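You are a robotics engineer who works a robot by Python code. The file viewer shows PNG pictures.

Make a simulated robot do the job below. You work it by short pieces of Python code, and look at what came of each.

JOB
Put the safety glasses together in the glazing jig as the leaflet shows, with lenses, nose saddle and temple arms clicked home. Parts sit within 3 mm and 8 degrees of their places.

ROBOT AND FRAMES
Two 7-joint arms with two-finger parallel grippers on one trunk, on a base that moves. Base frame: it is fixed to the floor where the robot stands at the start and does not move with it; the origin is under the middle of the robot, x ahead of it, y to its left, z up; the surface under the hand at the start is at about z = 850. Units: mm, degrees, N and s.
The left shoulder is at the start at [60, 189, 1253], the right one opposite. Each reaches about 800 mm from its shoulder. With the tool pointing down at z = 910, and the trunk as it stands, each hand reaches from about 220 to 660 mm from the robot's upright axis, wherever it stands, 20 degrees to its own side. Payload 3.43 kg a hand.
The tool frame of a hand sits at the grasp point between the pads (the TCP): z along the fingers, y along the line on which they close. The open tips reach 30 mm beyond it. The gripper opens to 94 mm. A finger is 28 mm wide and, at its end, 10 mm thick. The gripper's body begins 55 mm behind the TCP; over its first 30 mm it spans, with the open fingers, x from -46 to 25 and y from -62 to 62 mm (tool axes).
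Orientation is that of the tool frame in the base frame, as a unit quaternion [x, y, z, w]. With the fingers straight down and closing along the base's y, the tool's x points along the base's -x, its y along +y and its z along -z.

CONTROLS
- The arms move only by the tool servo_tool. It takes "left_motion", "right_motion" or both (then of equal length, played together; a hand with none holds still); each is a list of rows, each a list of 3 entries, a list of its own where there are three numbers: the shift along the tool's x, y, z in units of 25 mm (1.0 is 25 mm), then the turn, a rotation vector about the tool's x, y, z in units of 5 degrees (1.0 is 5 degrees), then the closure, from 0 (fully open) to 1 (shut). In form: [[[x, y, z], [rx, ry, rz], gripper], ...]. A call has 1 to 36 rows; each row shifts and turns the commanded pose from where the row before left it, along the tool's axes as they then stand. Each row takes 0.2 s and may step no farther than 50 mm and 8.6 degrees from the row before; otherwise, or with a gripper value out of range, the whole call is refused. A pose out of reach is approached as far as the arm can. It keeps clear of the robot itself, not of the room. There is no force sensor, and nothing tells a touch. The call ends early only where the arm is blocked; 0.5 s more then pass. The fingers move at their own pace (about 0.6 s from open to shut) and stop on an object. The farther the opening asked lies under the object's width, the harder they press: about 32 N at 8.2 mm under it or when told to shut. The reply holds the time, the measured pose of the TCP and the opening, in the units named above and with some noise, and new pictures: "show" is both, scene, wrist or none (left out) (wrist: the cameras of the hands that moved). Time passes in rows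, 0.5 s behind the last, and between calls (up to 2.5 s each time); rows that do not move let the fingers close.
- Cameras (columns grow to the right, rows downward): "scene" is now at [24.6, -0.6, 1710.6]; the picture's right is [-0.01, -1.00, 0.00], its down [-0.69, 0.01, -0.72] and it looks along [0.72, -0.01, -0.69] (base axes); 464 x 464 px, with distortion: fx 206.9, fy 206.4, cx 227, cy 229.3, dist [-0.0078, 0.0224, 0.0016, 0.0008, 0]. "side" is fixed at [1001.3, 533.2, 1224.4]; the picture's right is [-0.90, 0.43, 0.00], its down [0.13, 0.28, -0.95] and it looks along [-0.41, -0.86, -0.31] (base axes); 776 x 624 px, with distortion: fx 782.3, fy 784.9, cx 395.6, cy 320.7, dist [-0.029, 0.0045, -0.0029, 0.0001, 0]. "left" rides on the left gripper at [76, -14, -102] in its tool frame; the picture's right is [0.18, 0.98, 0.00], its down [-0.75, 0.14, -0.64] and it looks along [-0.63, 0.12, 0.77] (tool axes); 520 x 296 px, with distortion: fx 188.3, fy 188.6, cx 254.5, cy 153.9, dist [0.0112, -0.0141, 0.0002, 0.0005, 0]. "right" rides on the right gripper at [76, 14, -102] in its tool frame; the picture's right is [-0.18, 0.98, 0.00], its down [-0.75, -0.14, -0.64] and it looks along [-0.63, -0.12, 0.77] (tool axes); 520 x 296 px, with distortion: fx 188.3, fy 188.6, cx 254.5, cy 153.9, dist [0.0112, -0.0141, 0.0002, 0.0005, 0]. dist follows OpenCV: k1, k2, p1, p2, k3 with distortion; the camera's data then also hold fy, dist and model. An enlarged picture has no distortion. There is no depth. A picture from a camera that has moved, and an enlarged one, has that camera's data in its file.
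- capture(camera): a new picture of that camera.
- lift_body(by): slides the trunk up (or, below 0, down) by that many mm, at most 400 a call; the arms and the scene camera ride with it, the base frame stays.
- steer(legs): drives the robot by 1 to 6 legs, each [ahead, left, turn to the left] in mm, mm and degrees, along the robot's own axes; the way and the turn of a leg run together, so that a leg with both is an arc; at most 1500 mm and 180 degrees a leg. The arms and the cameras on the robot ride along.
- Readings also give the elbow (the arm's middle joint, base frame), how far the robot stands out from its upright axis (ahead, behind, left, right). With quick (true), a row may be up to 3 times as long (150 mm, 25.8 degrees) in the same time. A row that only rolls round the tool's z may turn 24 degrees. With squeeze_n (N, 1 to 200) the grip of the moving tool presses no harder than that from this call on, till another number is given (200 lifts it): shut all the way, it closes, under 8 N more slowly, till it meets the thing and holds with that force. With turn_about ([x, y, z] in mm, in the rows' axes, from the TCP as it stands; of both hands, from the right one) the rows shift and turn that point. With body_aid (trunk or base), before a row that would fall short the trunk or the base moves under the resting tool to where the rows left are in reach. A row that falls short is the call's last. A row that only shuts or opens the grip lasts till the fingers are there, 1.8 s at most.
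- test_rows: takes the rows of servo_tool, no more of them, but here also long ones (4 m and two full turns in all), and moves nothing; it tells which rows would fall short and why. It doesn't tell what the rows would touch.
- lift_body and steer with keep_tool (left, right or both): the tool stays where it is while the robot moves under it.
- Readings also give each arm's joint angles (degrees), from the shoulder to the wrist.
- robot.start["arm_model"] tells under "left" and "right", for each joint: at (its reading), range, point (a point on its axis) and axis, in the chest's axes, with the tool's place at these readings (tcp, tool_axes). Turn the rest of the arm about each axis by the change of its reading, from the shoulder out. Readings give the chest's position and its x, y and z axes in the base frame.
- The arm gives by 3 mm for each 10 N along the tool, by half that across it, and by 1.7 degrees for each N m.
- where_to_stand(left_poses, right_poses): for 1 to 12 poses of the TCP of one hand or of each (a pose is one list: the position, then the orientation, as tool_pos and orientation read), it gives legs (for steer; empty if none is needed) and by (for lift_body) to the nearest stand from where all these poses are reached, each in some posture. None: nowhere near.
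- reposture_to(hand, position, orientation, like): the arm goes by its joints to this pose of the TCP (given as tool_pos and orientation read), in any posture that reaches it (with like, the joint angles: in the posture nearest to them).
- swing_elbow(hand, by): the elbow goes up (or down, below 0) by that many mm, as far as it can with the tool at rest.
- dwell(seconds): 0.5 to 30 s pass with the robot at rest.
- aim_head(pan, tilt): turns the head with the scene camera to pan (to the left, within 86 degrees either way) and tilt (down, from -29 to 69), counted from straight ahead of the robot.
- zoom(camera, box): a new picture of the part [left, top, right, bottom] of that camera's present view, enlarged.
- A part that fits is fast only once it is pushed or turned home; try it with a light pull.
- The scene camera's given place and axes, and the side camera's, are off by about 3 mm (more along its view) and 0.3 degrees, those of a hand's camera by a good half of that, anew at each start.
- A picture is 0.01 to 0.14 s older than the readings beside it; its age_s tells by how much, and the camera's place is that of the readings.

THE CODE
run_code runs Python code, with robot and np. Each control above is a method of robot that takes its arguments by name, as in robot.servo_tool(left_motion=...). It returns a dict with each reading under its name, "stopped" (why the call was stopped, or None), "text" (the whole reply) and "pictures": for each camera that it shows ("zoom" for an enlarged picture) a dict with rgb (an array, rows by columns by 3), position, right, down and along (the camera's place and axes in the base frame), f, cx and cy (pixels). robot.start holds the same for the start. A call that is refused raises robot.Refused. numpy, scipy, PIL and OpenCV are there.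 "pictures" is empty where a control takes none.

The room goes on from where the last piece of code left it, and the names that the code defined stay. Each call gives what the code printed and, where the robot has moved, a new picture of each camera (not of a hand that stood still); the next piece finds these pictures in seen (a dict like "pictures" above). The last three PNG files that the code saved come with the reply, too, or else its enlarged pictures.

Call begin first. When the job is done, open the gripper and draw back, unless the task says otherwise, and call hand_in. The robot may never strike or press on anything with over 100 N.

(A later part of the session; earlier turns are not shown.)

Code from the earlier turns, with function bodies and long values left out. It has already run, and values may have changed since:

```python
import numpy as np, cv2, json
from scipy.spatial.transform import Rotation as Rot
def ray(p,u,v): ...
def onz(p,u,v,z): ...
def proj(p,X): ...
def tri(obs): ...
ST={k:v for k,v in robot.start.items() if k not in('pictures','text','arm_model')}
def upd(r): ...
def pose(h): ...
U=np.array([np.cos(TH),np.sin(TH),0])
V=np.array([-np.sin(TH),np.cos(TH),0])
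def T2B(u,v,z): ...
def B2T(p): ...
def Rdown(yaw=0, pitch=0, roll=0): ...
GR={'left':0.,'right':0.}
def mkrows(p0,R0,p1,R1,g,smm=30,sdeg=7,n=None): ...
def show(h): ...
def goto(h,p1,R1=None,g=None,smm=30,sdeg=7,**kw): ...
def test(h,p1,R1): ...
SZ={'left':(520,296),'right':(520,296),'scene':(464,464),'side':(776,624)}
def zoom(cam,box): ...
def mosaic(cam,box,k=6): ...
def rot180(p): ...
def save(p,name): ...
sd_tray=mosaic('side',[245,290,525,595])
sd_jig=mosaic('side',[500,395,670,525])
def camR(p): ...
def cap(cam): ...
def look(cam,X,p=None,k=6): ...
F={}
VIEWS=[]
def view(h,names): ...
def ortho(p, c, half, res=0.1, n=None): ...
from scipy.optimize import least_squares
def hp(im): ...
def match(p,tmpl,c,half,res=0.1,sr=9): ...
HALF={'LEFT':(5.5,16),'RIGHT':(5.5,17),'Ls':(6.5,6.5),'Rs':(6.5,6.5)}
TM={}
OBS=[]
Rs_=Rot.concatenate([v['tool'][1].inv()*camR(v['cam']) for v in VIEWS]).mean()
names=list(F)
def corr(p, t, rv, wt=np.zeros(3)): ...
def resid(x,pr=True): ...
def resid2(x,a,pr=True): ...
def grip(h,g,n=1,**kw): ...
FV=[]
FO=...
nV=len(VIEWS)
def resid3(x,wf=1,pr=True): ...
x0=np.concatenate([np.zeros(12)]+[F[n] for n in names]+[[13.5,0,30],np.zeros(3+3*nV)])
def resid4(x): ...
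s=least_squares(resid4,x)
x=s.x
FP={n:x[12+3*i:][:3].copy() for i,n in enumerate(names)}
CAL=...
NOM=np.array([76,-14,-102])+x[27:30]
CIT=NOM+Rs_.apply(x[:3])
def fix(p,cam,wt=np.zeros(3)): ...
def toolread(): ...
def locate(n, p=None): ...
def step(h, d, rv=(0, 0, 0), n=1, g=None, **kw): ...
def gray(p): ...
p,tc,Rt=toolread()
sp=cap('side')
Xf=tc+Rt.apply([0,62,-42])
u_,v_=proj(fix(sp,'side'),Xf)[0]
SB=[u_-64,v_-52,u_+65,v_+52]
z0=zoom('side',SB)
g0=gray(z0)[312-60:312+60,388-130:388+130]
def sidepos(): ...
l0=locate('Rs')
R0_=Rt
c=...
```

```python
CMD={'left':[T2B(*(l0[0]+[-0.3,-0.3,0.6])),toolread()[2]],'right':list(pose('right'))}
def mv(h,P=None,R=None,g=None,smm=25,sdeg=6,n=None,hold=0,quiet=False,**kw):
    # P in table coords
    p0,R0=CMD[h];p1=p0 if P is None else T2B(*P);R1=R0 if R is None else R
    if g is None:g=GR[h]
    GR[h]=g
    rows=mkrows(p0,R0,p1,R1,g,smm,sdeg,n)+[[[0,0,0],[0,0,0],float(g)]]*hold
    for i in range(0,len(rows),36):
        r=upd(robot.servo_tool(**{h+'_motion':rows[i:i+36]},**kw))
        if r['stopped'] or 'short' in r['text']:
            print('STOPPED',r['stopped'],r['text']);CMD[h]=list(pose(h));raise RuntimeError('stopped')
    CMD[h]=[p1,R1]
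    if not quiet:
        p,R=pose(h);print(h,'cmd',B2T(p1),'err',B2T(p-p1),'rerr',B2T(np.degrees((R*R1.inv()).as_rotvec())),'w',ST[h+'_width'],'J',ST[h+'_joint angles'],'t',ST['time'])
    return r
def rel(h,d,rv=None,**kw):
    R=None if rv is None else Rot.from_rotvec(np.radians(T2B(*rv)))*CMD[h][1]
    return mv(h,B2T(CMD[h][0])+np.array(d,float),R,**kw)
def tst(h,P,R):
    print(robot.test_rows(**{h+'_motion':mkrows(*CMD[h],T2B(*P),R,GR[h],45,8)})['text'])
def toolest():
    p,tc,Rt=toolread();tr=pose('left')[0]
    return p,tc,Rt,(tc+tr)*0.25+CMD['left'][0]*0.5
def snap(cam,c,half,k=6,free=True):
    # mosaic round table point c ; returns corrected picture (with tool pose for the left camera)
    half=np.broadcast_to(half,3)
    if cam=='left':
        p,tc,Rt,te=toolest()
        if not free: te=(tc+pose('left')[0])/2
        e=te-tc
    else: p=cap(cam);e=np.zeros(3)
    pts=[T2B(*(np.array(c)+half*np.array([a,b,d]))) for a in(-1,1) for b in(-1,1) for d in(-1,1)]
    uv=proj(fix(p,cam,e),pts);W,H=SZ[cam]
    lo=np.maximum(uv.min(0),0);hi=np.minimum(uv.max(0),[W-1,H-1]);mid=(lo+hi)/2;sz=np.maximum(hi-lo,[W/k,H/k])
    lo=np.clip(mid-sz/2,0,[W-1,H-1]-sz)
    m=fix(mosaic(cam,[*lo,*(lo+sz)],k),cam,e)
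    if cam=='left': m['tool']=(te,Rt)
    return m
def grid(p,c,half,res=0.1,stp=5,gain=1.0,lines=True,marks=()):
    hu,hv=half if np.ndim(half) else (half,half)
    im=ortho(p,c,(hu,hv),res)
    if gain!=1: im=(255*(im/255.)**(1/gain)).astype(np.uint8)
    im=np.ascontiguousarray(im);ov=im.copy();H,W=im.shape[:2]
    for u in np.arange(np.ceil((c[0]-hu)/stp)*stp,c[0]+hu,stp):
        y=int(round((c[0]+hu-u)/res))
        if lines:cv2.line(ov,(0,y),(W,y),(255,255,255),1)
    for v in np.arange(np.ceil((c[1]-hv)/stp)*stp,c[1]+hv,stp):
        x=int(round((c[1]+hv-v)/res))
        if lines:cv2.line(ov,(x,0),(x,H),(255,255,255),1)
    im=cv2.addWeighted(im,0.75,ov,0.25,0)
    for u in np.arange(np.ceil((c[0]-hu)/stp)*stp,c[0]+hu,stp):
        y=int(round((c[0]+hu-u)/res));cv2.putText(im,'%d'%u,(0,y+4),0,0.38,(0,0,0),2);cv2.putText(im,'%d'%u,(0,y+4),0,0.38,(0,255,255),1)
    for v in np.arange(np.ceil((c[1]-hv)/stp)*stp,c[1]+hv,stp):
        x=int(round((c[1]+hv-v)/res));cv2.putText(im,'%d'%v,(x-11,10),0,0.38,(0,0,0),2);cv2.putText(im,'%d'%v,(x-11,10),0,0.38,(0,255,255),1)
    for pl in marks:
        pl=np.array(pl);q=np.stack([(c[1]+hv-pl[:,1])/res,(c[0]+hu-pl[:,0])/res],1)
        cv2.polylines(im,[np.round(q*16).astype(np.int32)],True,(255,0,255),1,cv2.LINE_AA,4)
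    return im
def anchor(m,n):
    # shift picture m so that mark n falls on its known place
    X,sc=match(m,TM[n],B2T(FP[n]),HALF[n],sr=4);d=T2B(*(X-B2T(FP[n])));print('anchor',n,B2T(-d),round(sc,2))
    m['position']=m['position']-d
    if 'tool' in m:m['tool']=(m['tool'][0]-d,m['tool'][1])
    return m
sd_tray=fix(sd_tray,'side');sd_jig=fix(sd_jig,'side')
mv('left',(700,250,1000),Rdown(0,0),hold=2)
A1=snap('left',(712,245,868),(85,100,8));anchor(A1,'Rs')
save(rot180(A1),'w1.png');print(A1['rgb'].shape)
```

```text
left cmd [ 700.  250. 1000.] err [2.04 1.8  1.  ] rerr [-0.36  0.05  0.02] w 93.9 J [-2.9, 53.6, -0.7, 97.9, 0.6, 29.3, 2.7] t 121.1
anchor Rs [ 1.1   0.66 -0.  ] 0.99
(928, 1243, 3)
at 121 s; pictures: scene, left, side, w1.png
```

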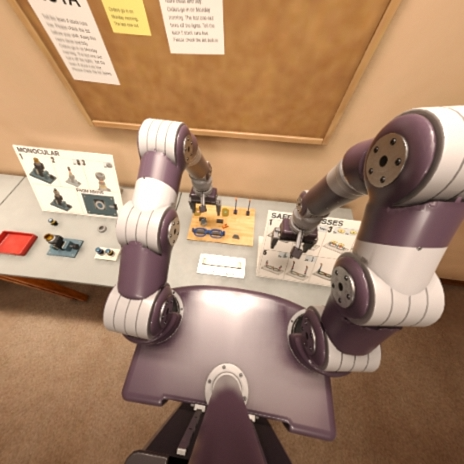

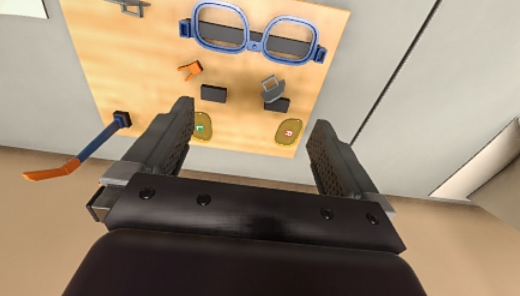

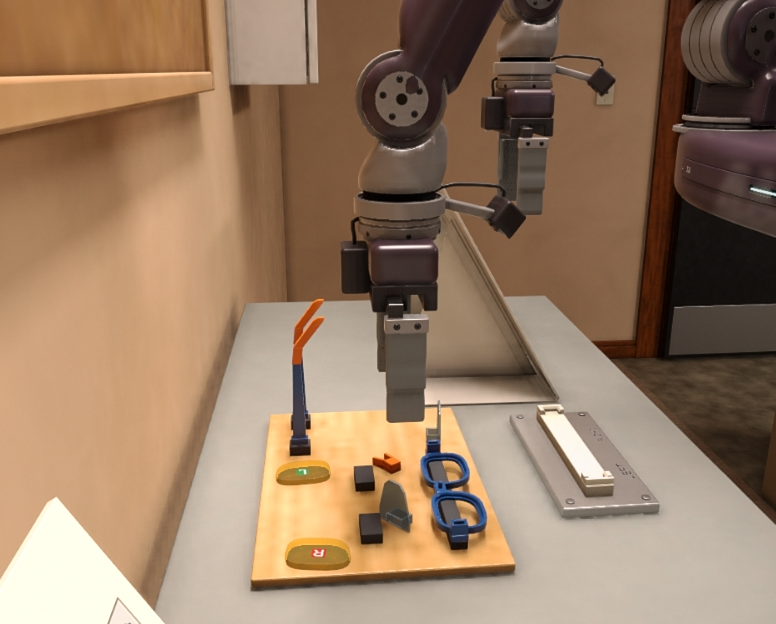

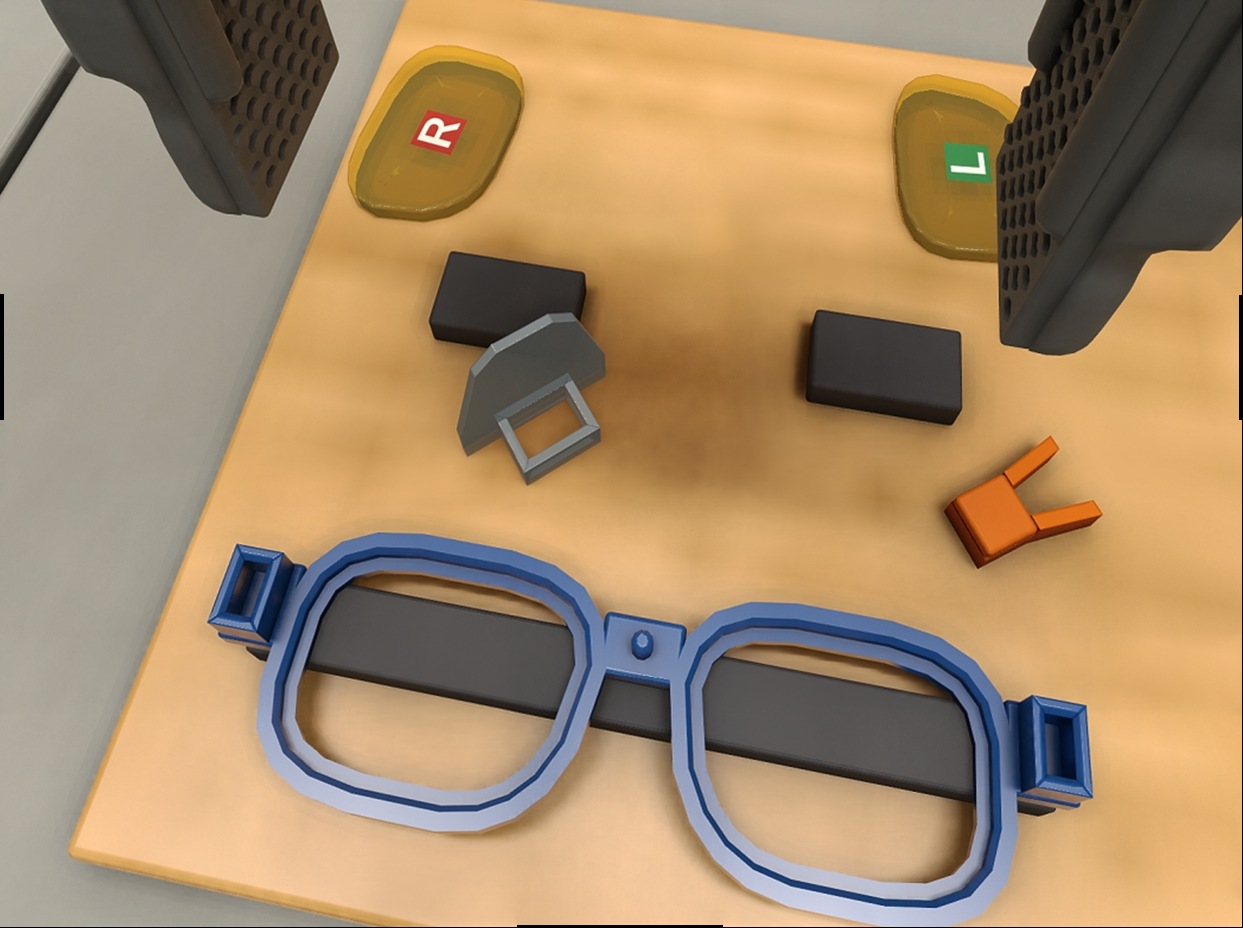

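```python
A1r=rot180(A1)
pts={'L_fo':((237,545),(1248,1411)),'L_fi':((285,551),(1233,1377)),'L_no':((209,623),(1342,1408)),'L_ni':((262,633),(1333,1373)),
'R_fi':((1032,696),(1094,924)),'R_fo':((1086,704),(1087,902)),'R_ni':((1035,789),(1174,922)),'R_no':((1093,797),(1168,898)),'peg':((642,640),(1174,1149)),
'br_l':((609,613),(1147,1212)),'br_r':((686,625),(1135,1163)),'sad_leg1':((1050,437),(781,999)),'sad_leg1b':((1058,449),(768,1004)),'sad_leg2':((1101,513),(849,974)),'sad_bot':((979,567),(938,1081)),'sad_bot2':((945,510),(881,1103)),
'tray':((70,853),(1622,1640)),'shL':((528,470),(1007,1345)),'shL2':((600,428),(916,1300)),'shLb':((467,455),(985,1459))}
for k,(a,b) in pts.items():
    X,e=tri([(A1r,*a),(sd_tray,*b)]);print(k,B2T(X),e)
save(np.vstack([grid(A1,(655,243,874),(28,80),0.1),grid(sd_tray,(655,243,874),(28,80),0.1)]),'w1.png')
```

```text
L_fo [664.42 317.18 884.96] [0.57, 0.57]
L_fi [665.09 308.45 884.68] [0.61, 0.61]
L_no [651.86 316.93 884.52] [0.54, 0.54]
L_ni [651.8  307.59 884.03] [0.92, 0.92]
R_fi [667.09 177.69 885.88] [0.31, 0.31]
R_fo [667.39 168.9  885.52] [0.59, 0.59]
R_ni [654.19 177.58 885.58] [0.29, 0.29]
R_no [654.37 168.7  885.57] [0.76, 0.76]
peg [663.63 243.06 882.06] [0.53, 0.53]
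br_l [668.19 249.83 875.71] [0.28, 0.28]
br_r [668.45 235.91 876.  ] [0.64, 0.64]
sad_leg1 [717.06 168.38 870.37] [0.82, 0.82]
sad_leg1b [717.72 165.3  867.11] [0.66, 0.66]
sad_leg2 [704.88 158.51 868.94] [0.3, 0.3]
sad_bot [692.51 180.37 860.68] [0.56, 0.56]
sad_bot2 [702.13 187.17 860.91] [0.48, 0.48]
tray [617.44 334.65 859.11] [0.56, 0.56]
shL [691.43 271.61 868.48] [0.77, 0.77]
shL2 [702.77 259.   868.58] [0.33, 0.33]
shLb [695.35 286.19 859.39] [0.09, 0.09]
at 121 s; pictures: w1.png
```

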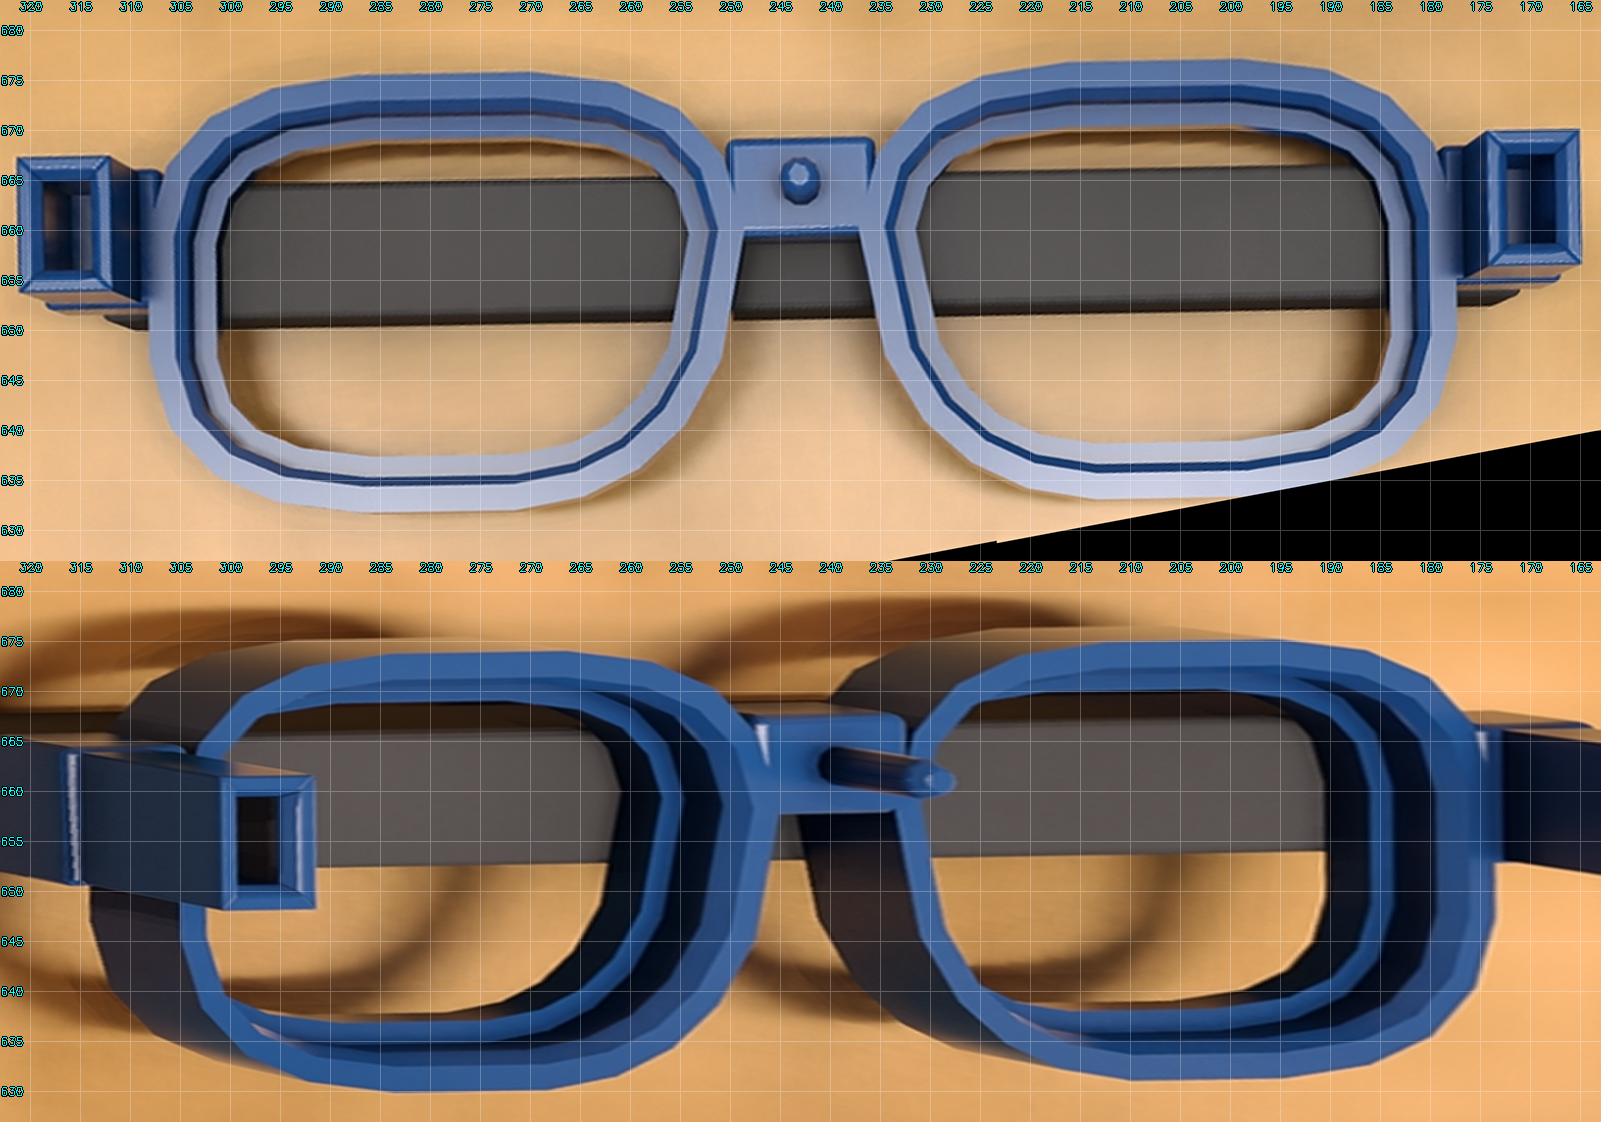

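```python
mv('left',(770,300,960),Rdown(0,0),hold=2)
A2=snap('left',(770,314,864),(32,26,6));anchor(A2,'Rs')
sR=snap('side',(770,314,864),(32,26,6))
save(np.hstack([grid(A2,(770,314,867),(33,26),0.1),grid(A2,(770,314,860),(33,26),0.1),grid(sR,(770,314,867),(33,26),0.1)]),'w1.png')
save(cv2.resize(sR['rgb'][120:500,100:680],None,fx=2,fy=2,interpolation=cv2.INTER_CUBIC),'s1.png')
```

```text
left cmd [770. 300. 960.] err [-2.25  0.74 -1.2 ] rerr [-0.27  0.19  0.02] w 93.9 J [3.3, 69.8, -4.5, 75.8, 0.5, 39.0, -3.3] t 122.5
anchor Rs [-1.43  0.54 -0.  ] 0.96
at 122 s; pictures: scene, left, side, w1.png, s1.png
```

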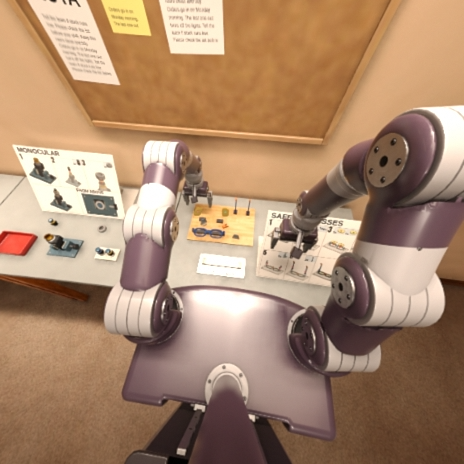

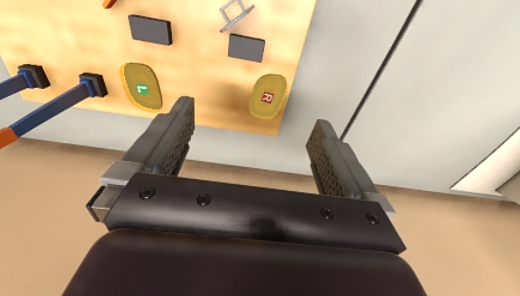

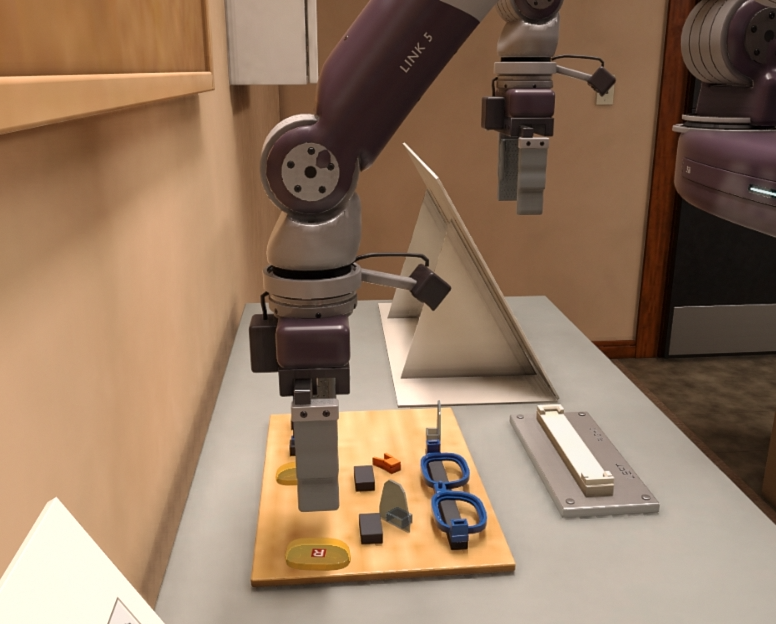

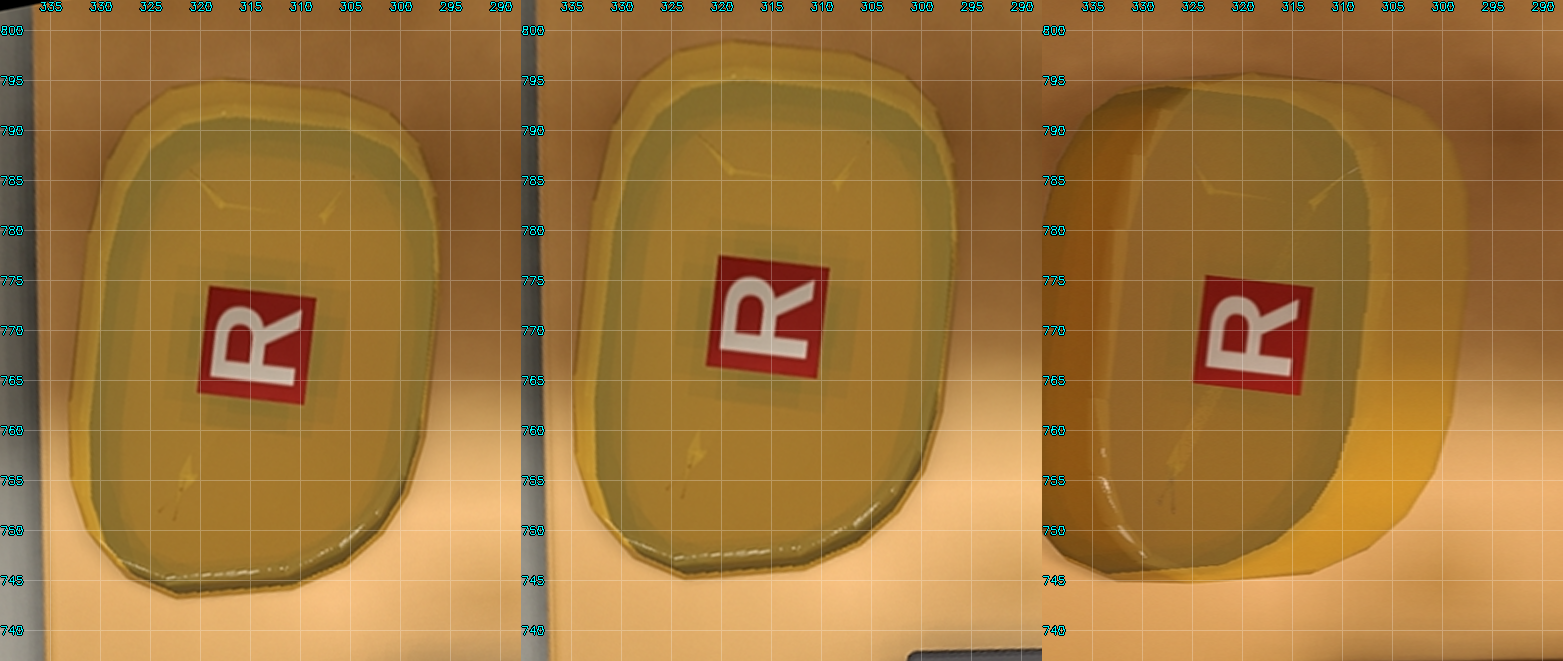

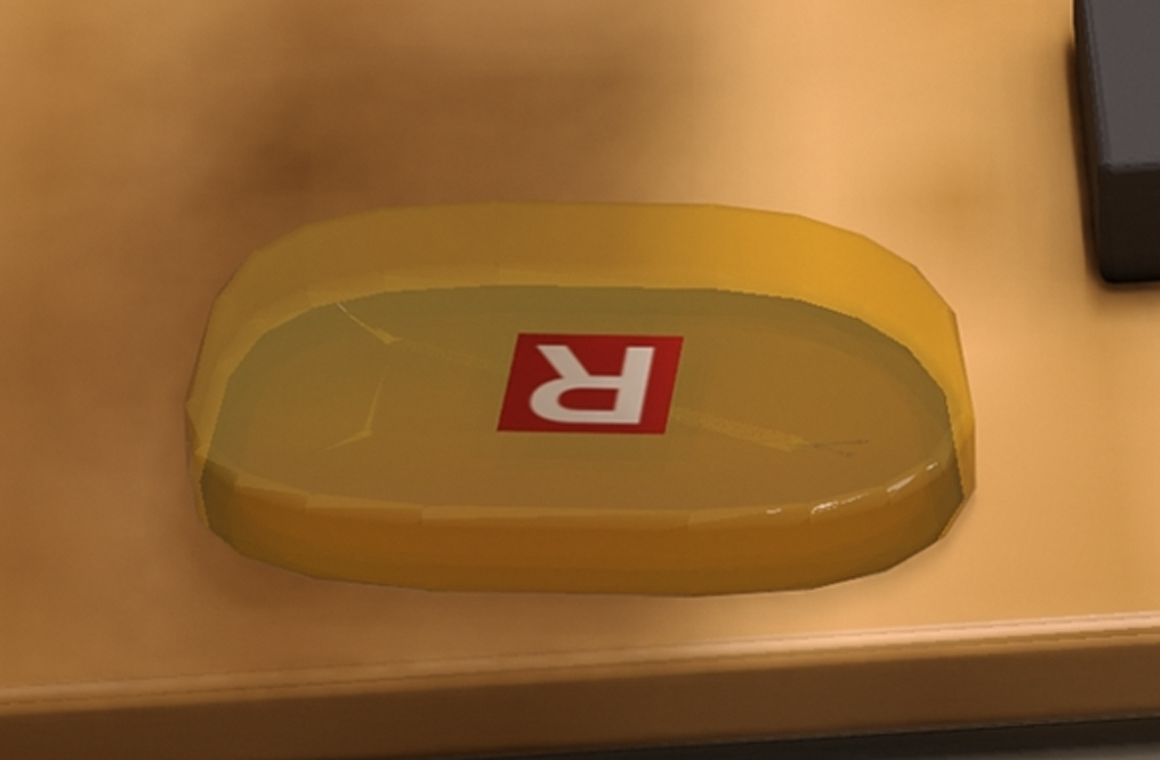

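```python
mv('left',(700,260,1000),Rdown(0,0))
mv('left',(540,162,965),Rdown(0,0),hold=2)
J1=snap('left',(510,162,868),(40,85,8));anchor(J1,'LEFT');anchor(J1,'RIGHT')
def zfit(p1,p2,c,half,zs,res=0.1):
    # height at which two top views agree best, and the leftover shift
    out=[]
    for z in zs:
        a=hp(ortho(p1,(c[0],c[1],z),half,res));b=hp(ortho(p2,(c[0],c[1],z),np.array(half)+2,res))
        s=cv2.matchTemplate(b,a,cv2.TM_CCOEFF_NORMED);_,mv_,_,(x,y)=cv2.minMaxLoc(s);out.append((z,round(mv_,2),round(2-y*res,1),round(2-x*res,1)))
    return out
zz=872
save(np.vstack([grid(J1,(523,162,zz),(20,84),0.105),grid(sd_jig,(523,162,zz),(20,84),0.105)]),'w1.png')
```

```text
left cmd [ 700.  260. 1000.] err [-1.28 -2.39  0.4 ] rerr [-0.21 -0.15 -0.09] w 93.9 J [-2.1, 52.4, 1.0, 97.8, 0.5, 28.6, 2.0] t 123.6
left cmd [540. 162. 965.] err [0.15 1.13 0.7 ] rerr [-0.11 -0.02  0.02] w 93.9 J [-22.1, 41.4, 14.7, 122.5, 4.2, 1.2, 18.2] t 125.9
anchor LEFT [-0.94  0.64 -0.  ] 0.96
anchor RIGHT [-0.09 -0.33 -0.  ] 0.93
at 126 s; pictures: scene, left, side, w1.png
```

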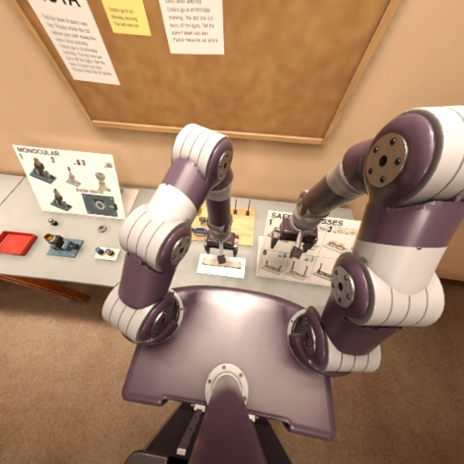

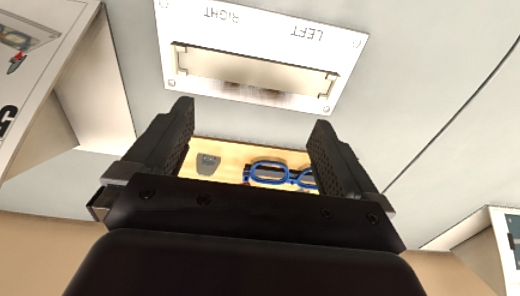

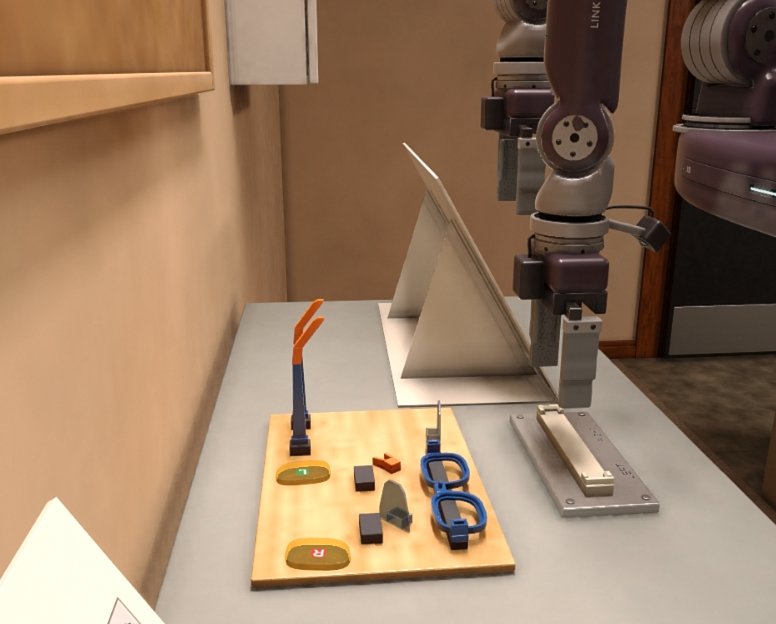

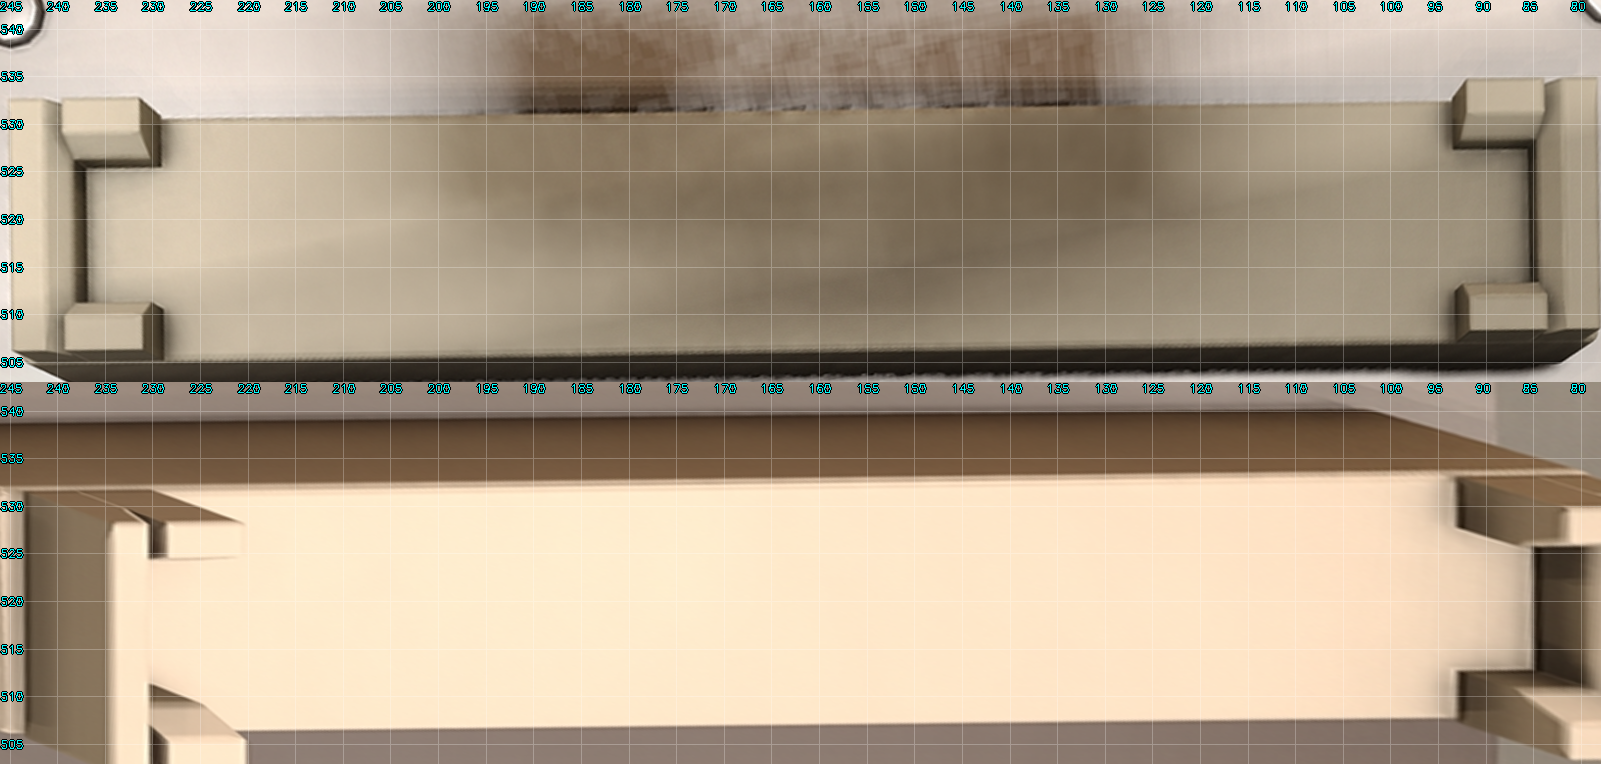

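```python
mv('right',(520,-150,1140),Rdown(0,0))
mv('left',(600,207,975),Rdown(45,0))
mv('left',(654.3,207,935),Rdown(91,0),g=0.36,hold=1)
mv('left',(654.3,207,912),hold=1)
def fingers(tool,w):
    te,Rt=tool;out=[]
    for s in(-1,1):
        out.append([B2T(te+Rt.apply([a,s*(w/2+b),30])) for a,b in[(-14,0),(14,0),(14,10),(-14,10)]])
    return out
B1=snap('left',(654,200,874),(42,40,6));sB=snap('side',(654,207,885),(45,25,20))
save(grid(B1,(654,200,873.5),(45,42),0.1,marks=fingers(B1['tool'],ST['left_width'])),'w1.png');save(sB,'s1.png');print(B2T(B1['tool'][0]))
```

```text
right cmd [ 520. -150. 1140.] err [-0.97 -1.01 -0.2 ] rerr [0.   0.   0.13] w 94.1 J [10.7, 11.4, 0.9, 138.3, 0.0, 29.5, -11.1] t 127.3
left cmd [600. 207. 975.] err [-0.13  1.36  2.6 ] rerr [-0.29 -0.19  0.26] w 93.9 J [-11.1, 44.5, 8.0, 117.1, 1.5, 10.1, 55.1] t 129.4
left cmd [654.3 207.  935. ] err [ 1.36 -0.72 -0.6 ] rerr [0.03 0.25 0.08] w 59.9 J [-9.7, 56.2, 6.0, 101.5, 0.1, 16.4, 101.1] t 131.5
left cmd [654.3 207.  912. ] err [-1.38 -1.09  0.4 ] rerr [0.19 0.28 0.02] w 59.9 J [-10.0, 59.6, 6.9, 99.3, 0.0, 14.4, 101.3] t 132.2
[653.68 206.31 912.25]
at 132 s; pictures: scene, right, left, side, w1.png, s1.png
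```

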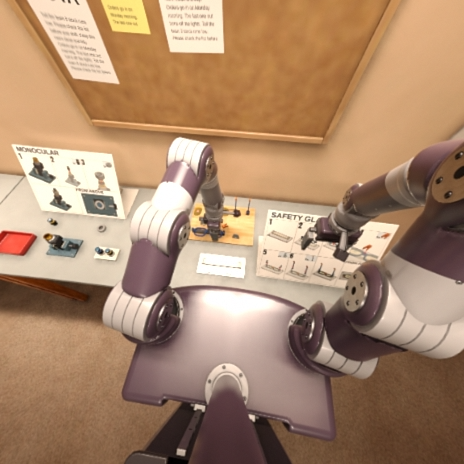

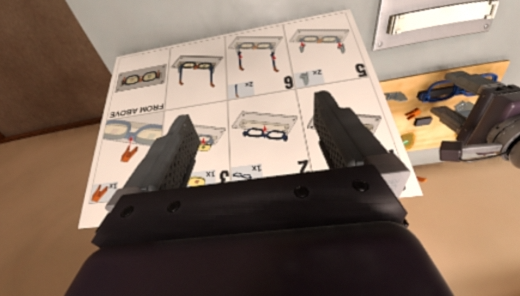

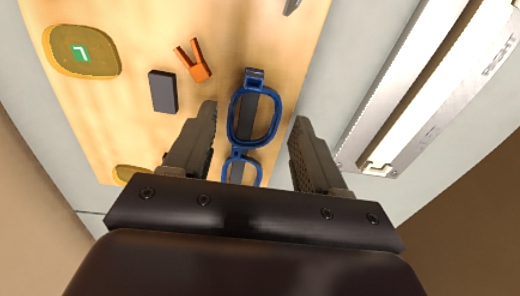

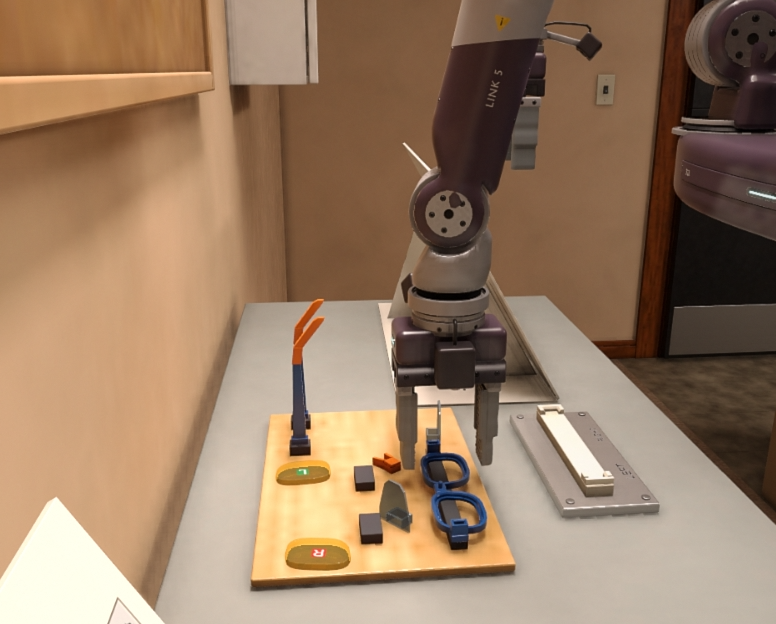

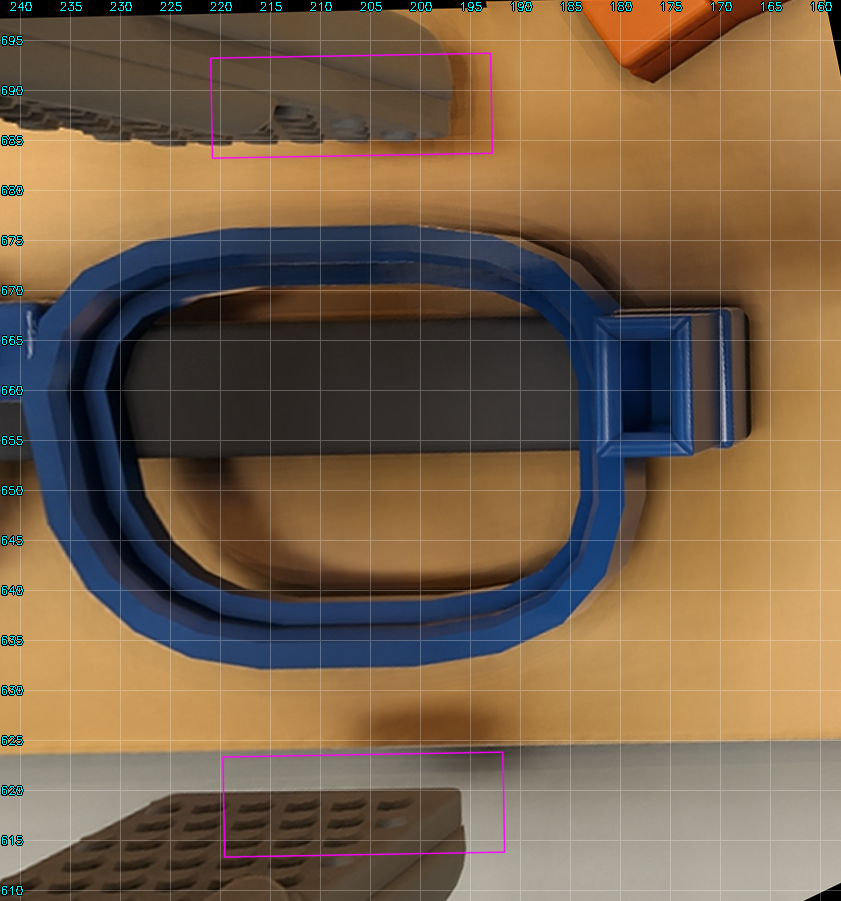

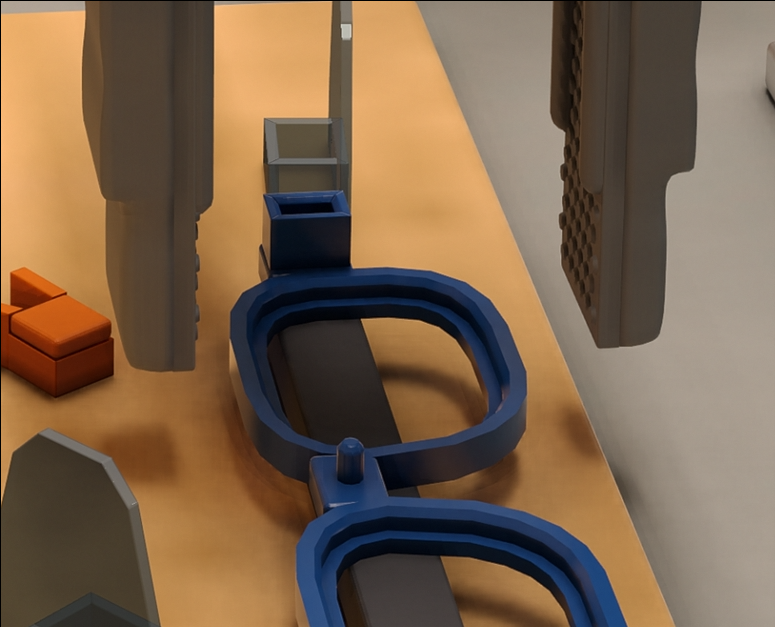

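```python
def atv(p,x,y,v):
    o,d=ray(p,x,y);return B2T(o+d*(v-o@V)/(d@V))
def atu(p,x,y,u):
    o,d=ray(p,x,y);return B2T(o+d*(u-o@U)/(d@U))
def atz(p,x,y,z): return B2T(onz(p,x,y,z))
def draw(p,lines,col=(255,0,255),closed=True,scale=1):
    im=np.ascontiguousarray(p['rgb'].copy())
    if scale!=1: im=cv2.resize(im,None,fx=scale,fy=scale,interpolation=cv2.INTER_CUBIC)
    for L in lines:
        q=(proj(p,[T2B(*a) for a in L])+0.5)*scale-0.5
        cv2.polylines(im,[np.round(q*16).astype(np.int32)],closed,col,1,cv2.LINE_AA,4)
    return im
te,Rt=B1['tool'];w=ST['left_width']
for (x_,y_),(a,s) in [((195,370),(-13.8,-1)),((599,347),(-13.8,1)),((561,268),(13.8,1))]:
    P=B2T(te+Rt.apply([a,s*(w/2+0.6),30]));print(P,atv(sB,x_,y_,P[1]))
for nm,(x_,y_),v in [('rimtop R outer',(380,268),177.3),('lugtop',(264,194),168.8),('lugtop inner',(269,219),177.6),('lug base',(273,270),177.6),('peg',(350,441),243),('bridge',(313,458),236),('rim bottom',(420,484),235)]:
    print(nm,atv(sB,x_,y_,v))
print('tray',atv(sd_tray,1622,1640,335.5),atv(sd_tray,1622,1686,335.5), 'plate',atv(sd_jig,380,682,260.9),atv(sd_jig,375,735,260.9),atv(sd_jig,515,612,243),atv(sd_jig,517,543,243))
```

```text
[683.84 220.62 882.08] [683.44 220.62 882.61]
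[622.75 219.55 882.39] [621.8  219.55 882.98]
[623.23 191.95 882.41] [622.49 191.95 882.1 ]
rimtop R outer [648.89 177.3  875.77]
lugtop [666.63 168.8  885.41]
lugtop inner [666.92 177.6  885.39]
lug base [666.18 177.6  876.35]
peg [663.13 243.   882.16]
bridge [667.55 236.   875.63]
rim bottom [651.3  235.   869.91]
tray [617.09 335.5  859.69] [616.77 335.5  852.68] plate [556.37 260.9  859.47] [556.53 260.9  850.59] [530.23 243.   859.25] [530.81 243.   871.  ]
at 132 s; pictures: none, as the robot has not moved
```

```python
mv('left',(654.6,207.3,896),n=3,hold=1)
r=grip('left',1.0,1,squeeze_n=15);upd(robot.dwell(seconds=1.0));show('left')
B2=snap('left',(654,200,876),(36,40,6));sB=snap('side',(654,230,880),(35,80,12))
save(grid(B2,(654,200,876),(36,42),0.1,marks=fingers(B2['tool'],ST['left_width'])),'w1.png');save(sB,'s1.png');print(B2T(B2['tool'][0]))
```

```text
left cmd [654.6 207.3 896. ] err [ 0.19 -0.7  -1.4 ] rerr [0.19 0.28 0.02] w 59.9 J [-9.8, 62.3, 7.3, 97.1, 0.1, 13.6, 101.0] t 133.0
left T [655.33 206.59 894.6 ] z [-0.006, -0.001, -1.0] y [-1.0, -0.016, 0.006] w 43.2 t 135.4 J [-9.7, 62.2, 7.4, 97.1, 0.8, 13.4, 100.1]
[654.62 206.85 895.24]
at 135 s; pictures: scene, left, side, w1.png, s1.png
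```

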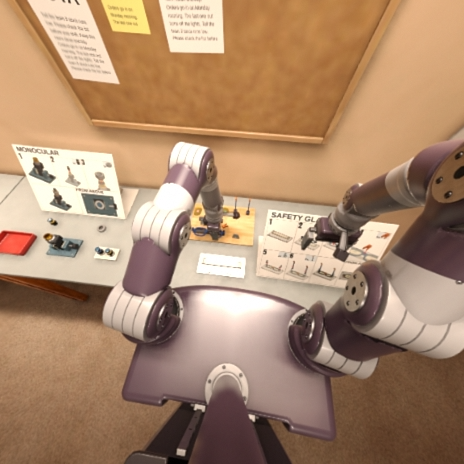

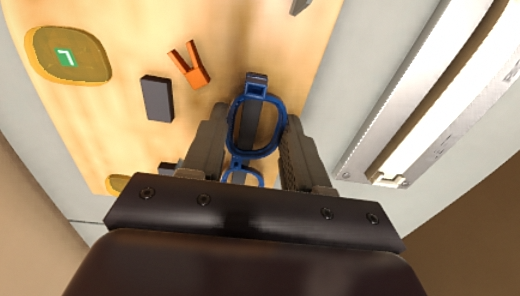

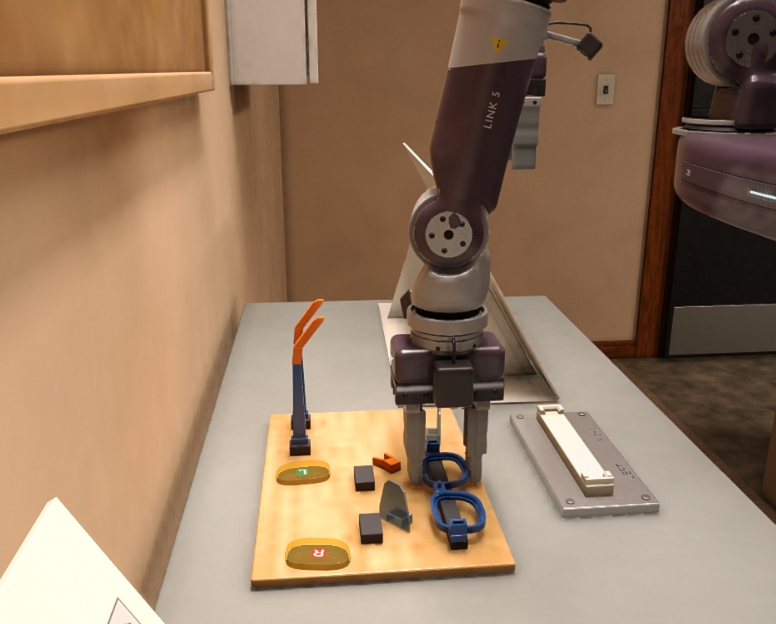

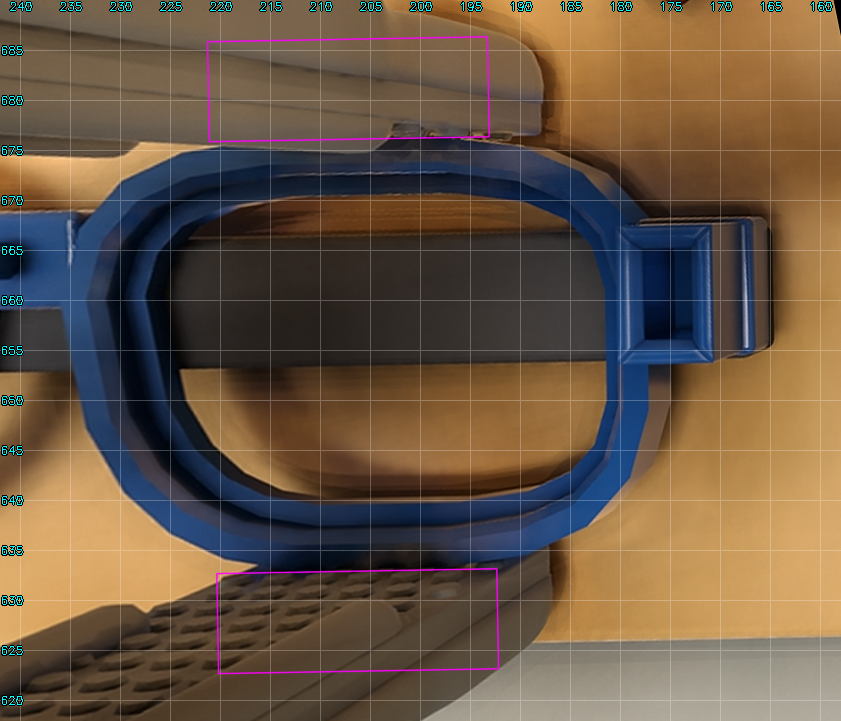

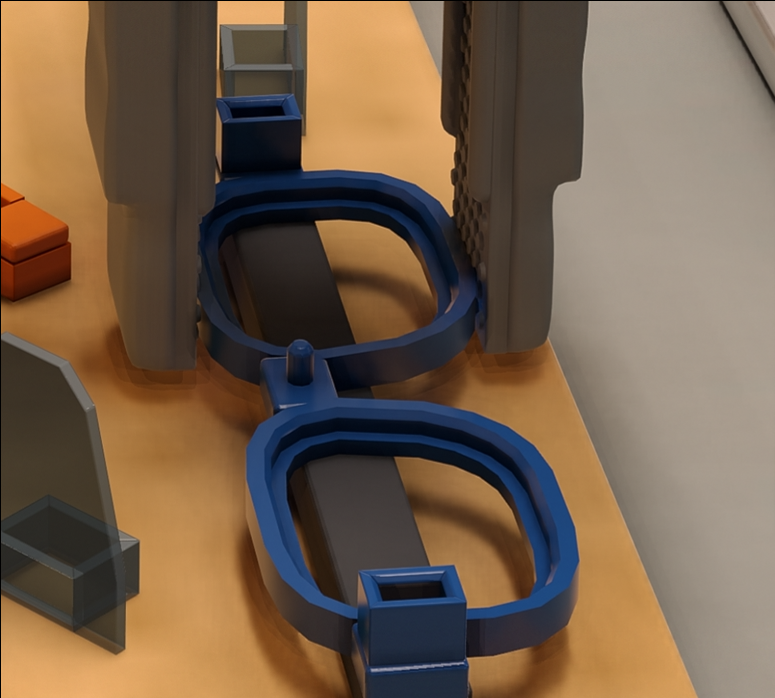

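```python
rel('left',(0,0,45),smm=12)
mv('left',(514.3,125.4,941),Rdown(90.75,0),smm=20)
mv('left',(514.3,125.4,908),smm=12,hold=2)
B3=snap('left',(515,105,878),(30,35,8));sB=snap('side',(518,161,882),(28,84,12))
save(grid(B3,(515,105,877),(30,35),0.1),'w1.png');save(sB,'s1.png');print(B2T(B3['tool'][0]))
```

```text
left cmd [654.6 207.3 941. ] err [-0.94 -0.8  -0.1 ] rerr [-0.12  0.22 -0.08] w 43.2 J [-9.7, 54.8, 6.9, 102.0, 0.7, 16.3, 100.3] t 136.6
left cmd [514.3 125.4 941. ] err [-0.01 -1.59  0.2 ] rerr [0.16 0.03 0.27] w 18.2 J [-30.9, 39.4, 25.6, 115.5, 6.2, -0.6, 116.0] t 139.3
left cmd [514.3 125.4 908. ] err [-1.82 -0.44 -1.  ] rerr [0.29 0.22 0.33] w 0.0 J [-31.0, 44.1, 29.5, 109.5, 2.7, -2.9, 119.5] t 140.5
[513.65 125.2  907.51]
at 141 s; pictures: scene, left, side, w1.png, s1.png
```

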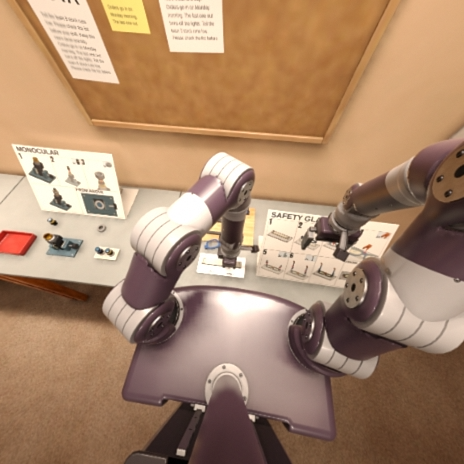

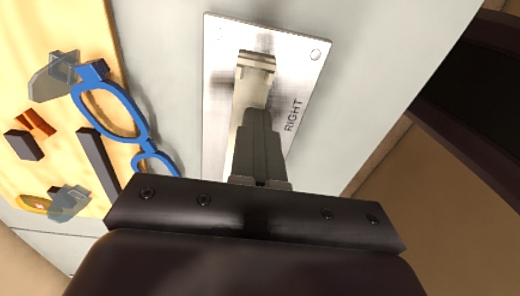

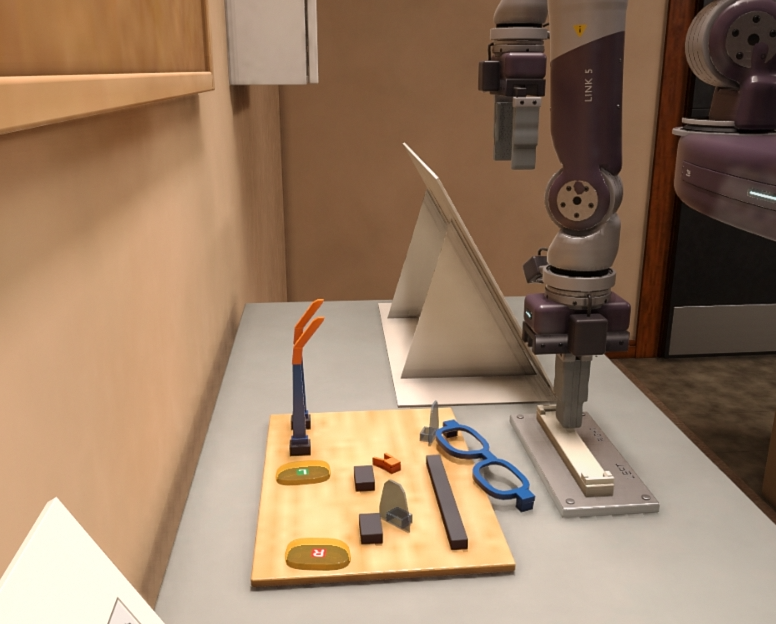

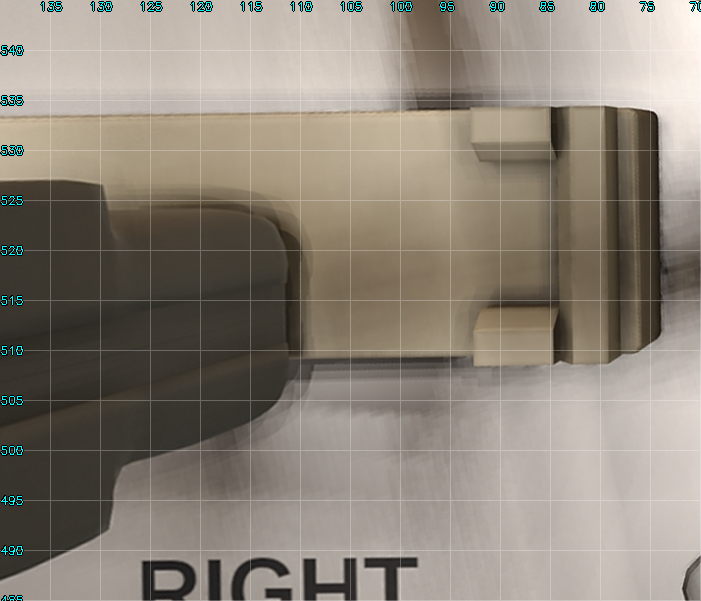

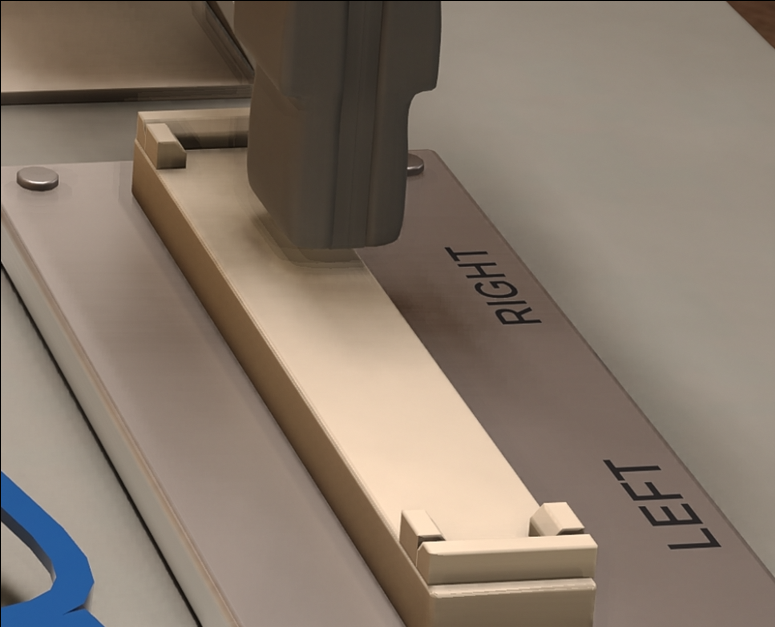

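```python
rel('left',(0,0,60),smm=20,g=0)
mv('left',(620,180,985),Rdown(0,0),hold=2)
C1=snap('left',(615,180,865),(55,105,8));sC=snap('side',(615,170,870),(50,100,20))
save(rot180(C1),'w1.png');save(sC,'s1.png')
```

```text
left cmd [514.3 125.4 968. ] err [ 1.6  -1.63  2.6 ] rerr [-0.16 -0.03  0.17] w 94.0 J [-30.5, 33.2, 26.0, 116.9, 0.8, 3.8, 121.0] t 141.5
left cmd [620. 180. 985.] err [-0.97 -0.38 -0.1 ] rerr [0.09 0.13 0.38] w 94.0 J [-14.9, 38.5, 19.4, 104.3, 0.0, 17.9, 15.6] t 145.4
at 145 s; pictures: scene, left, side, w1.png, s1.png
```

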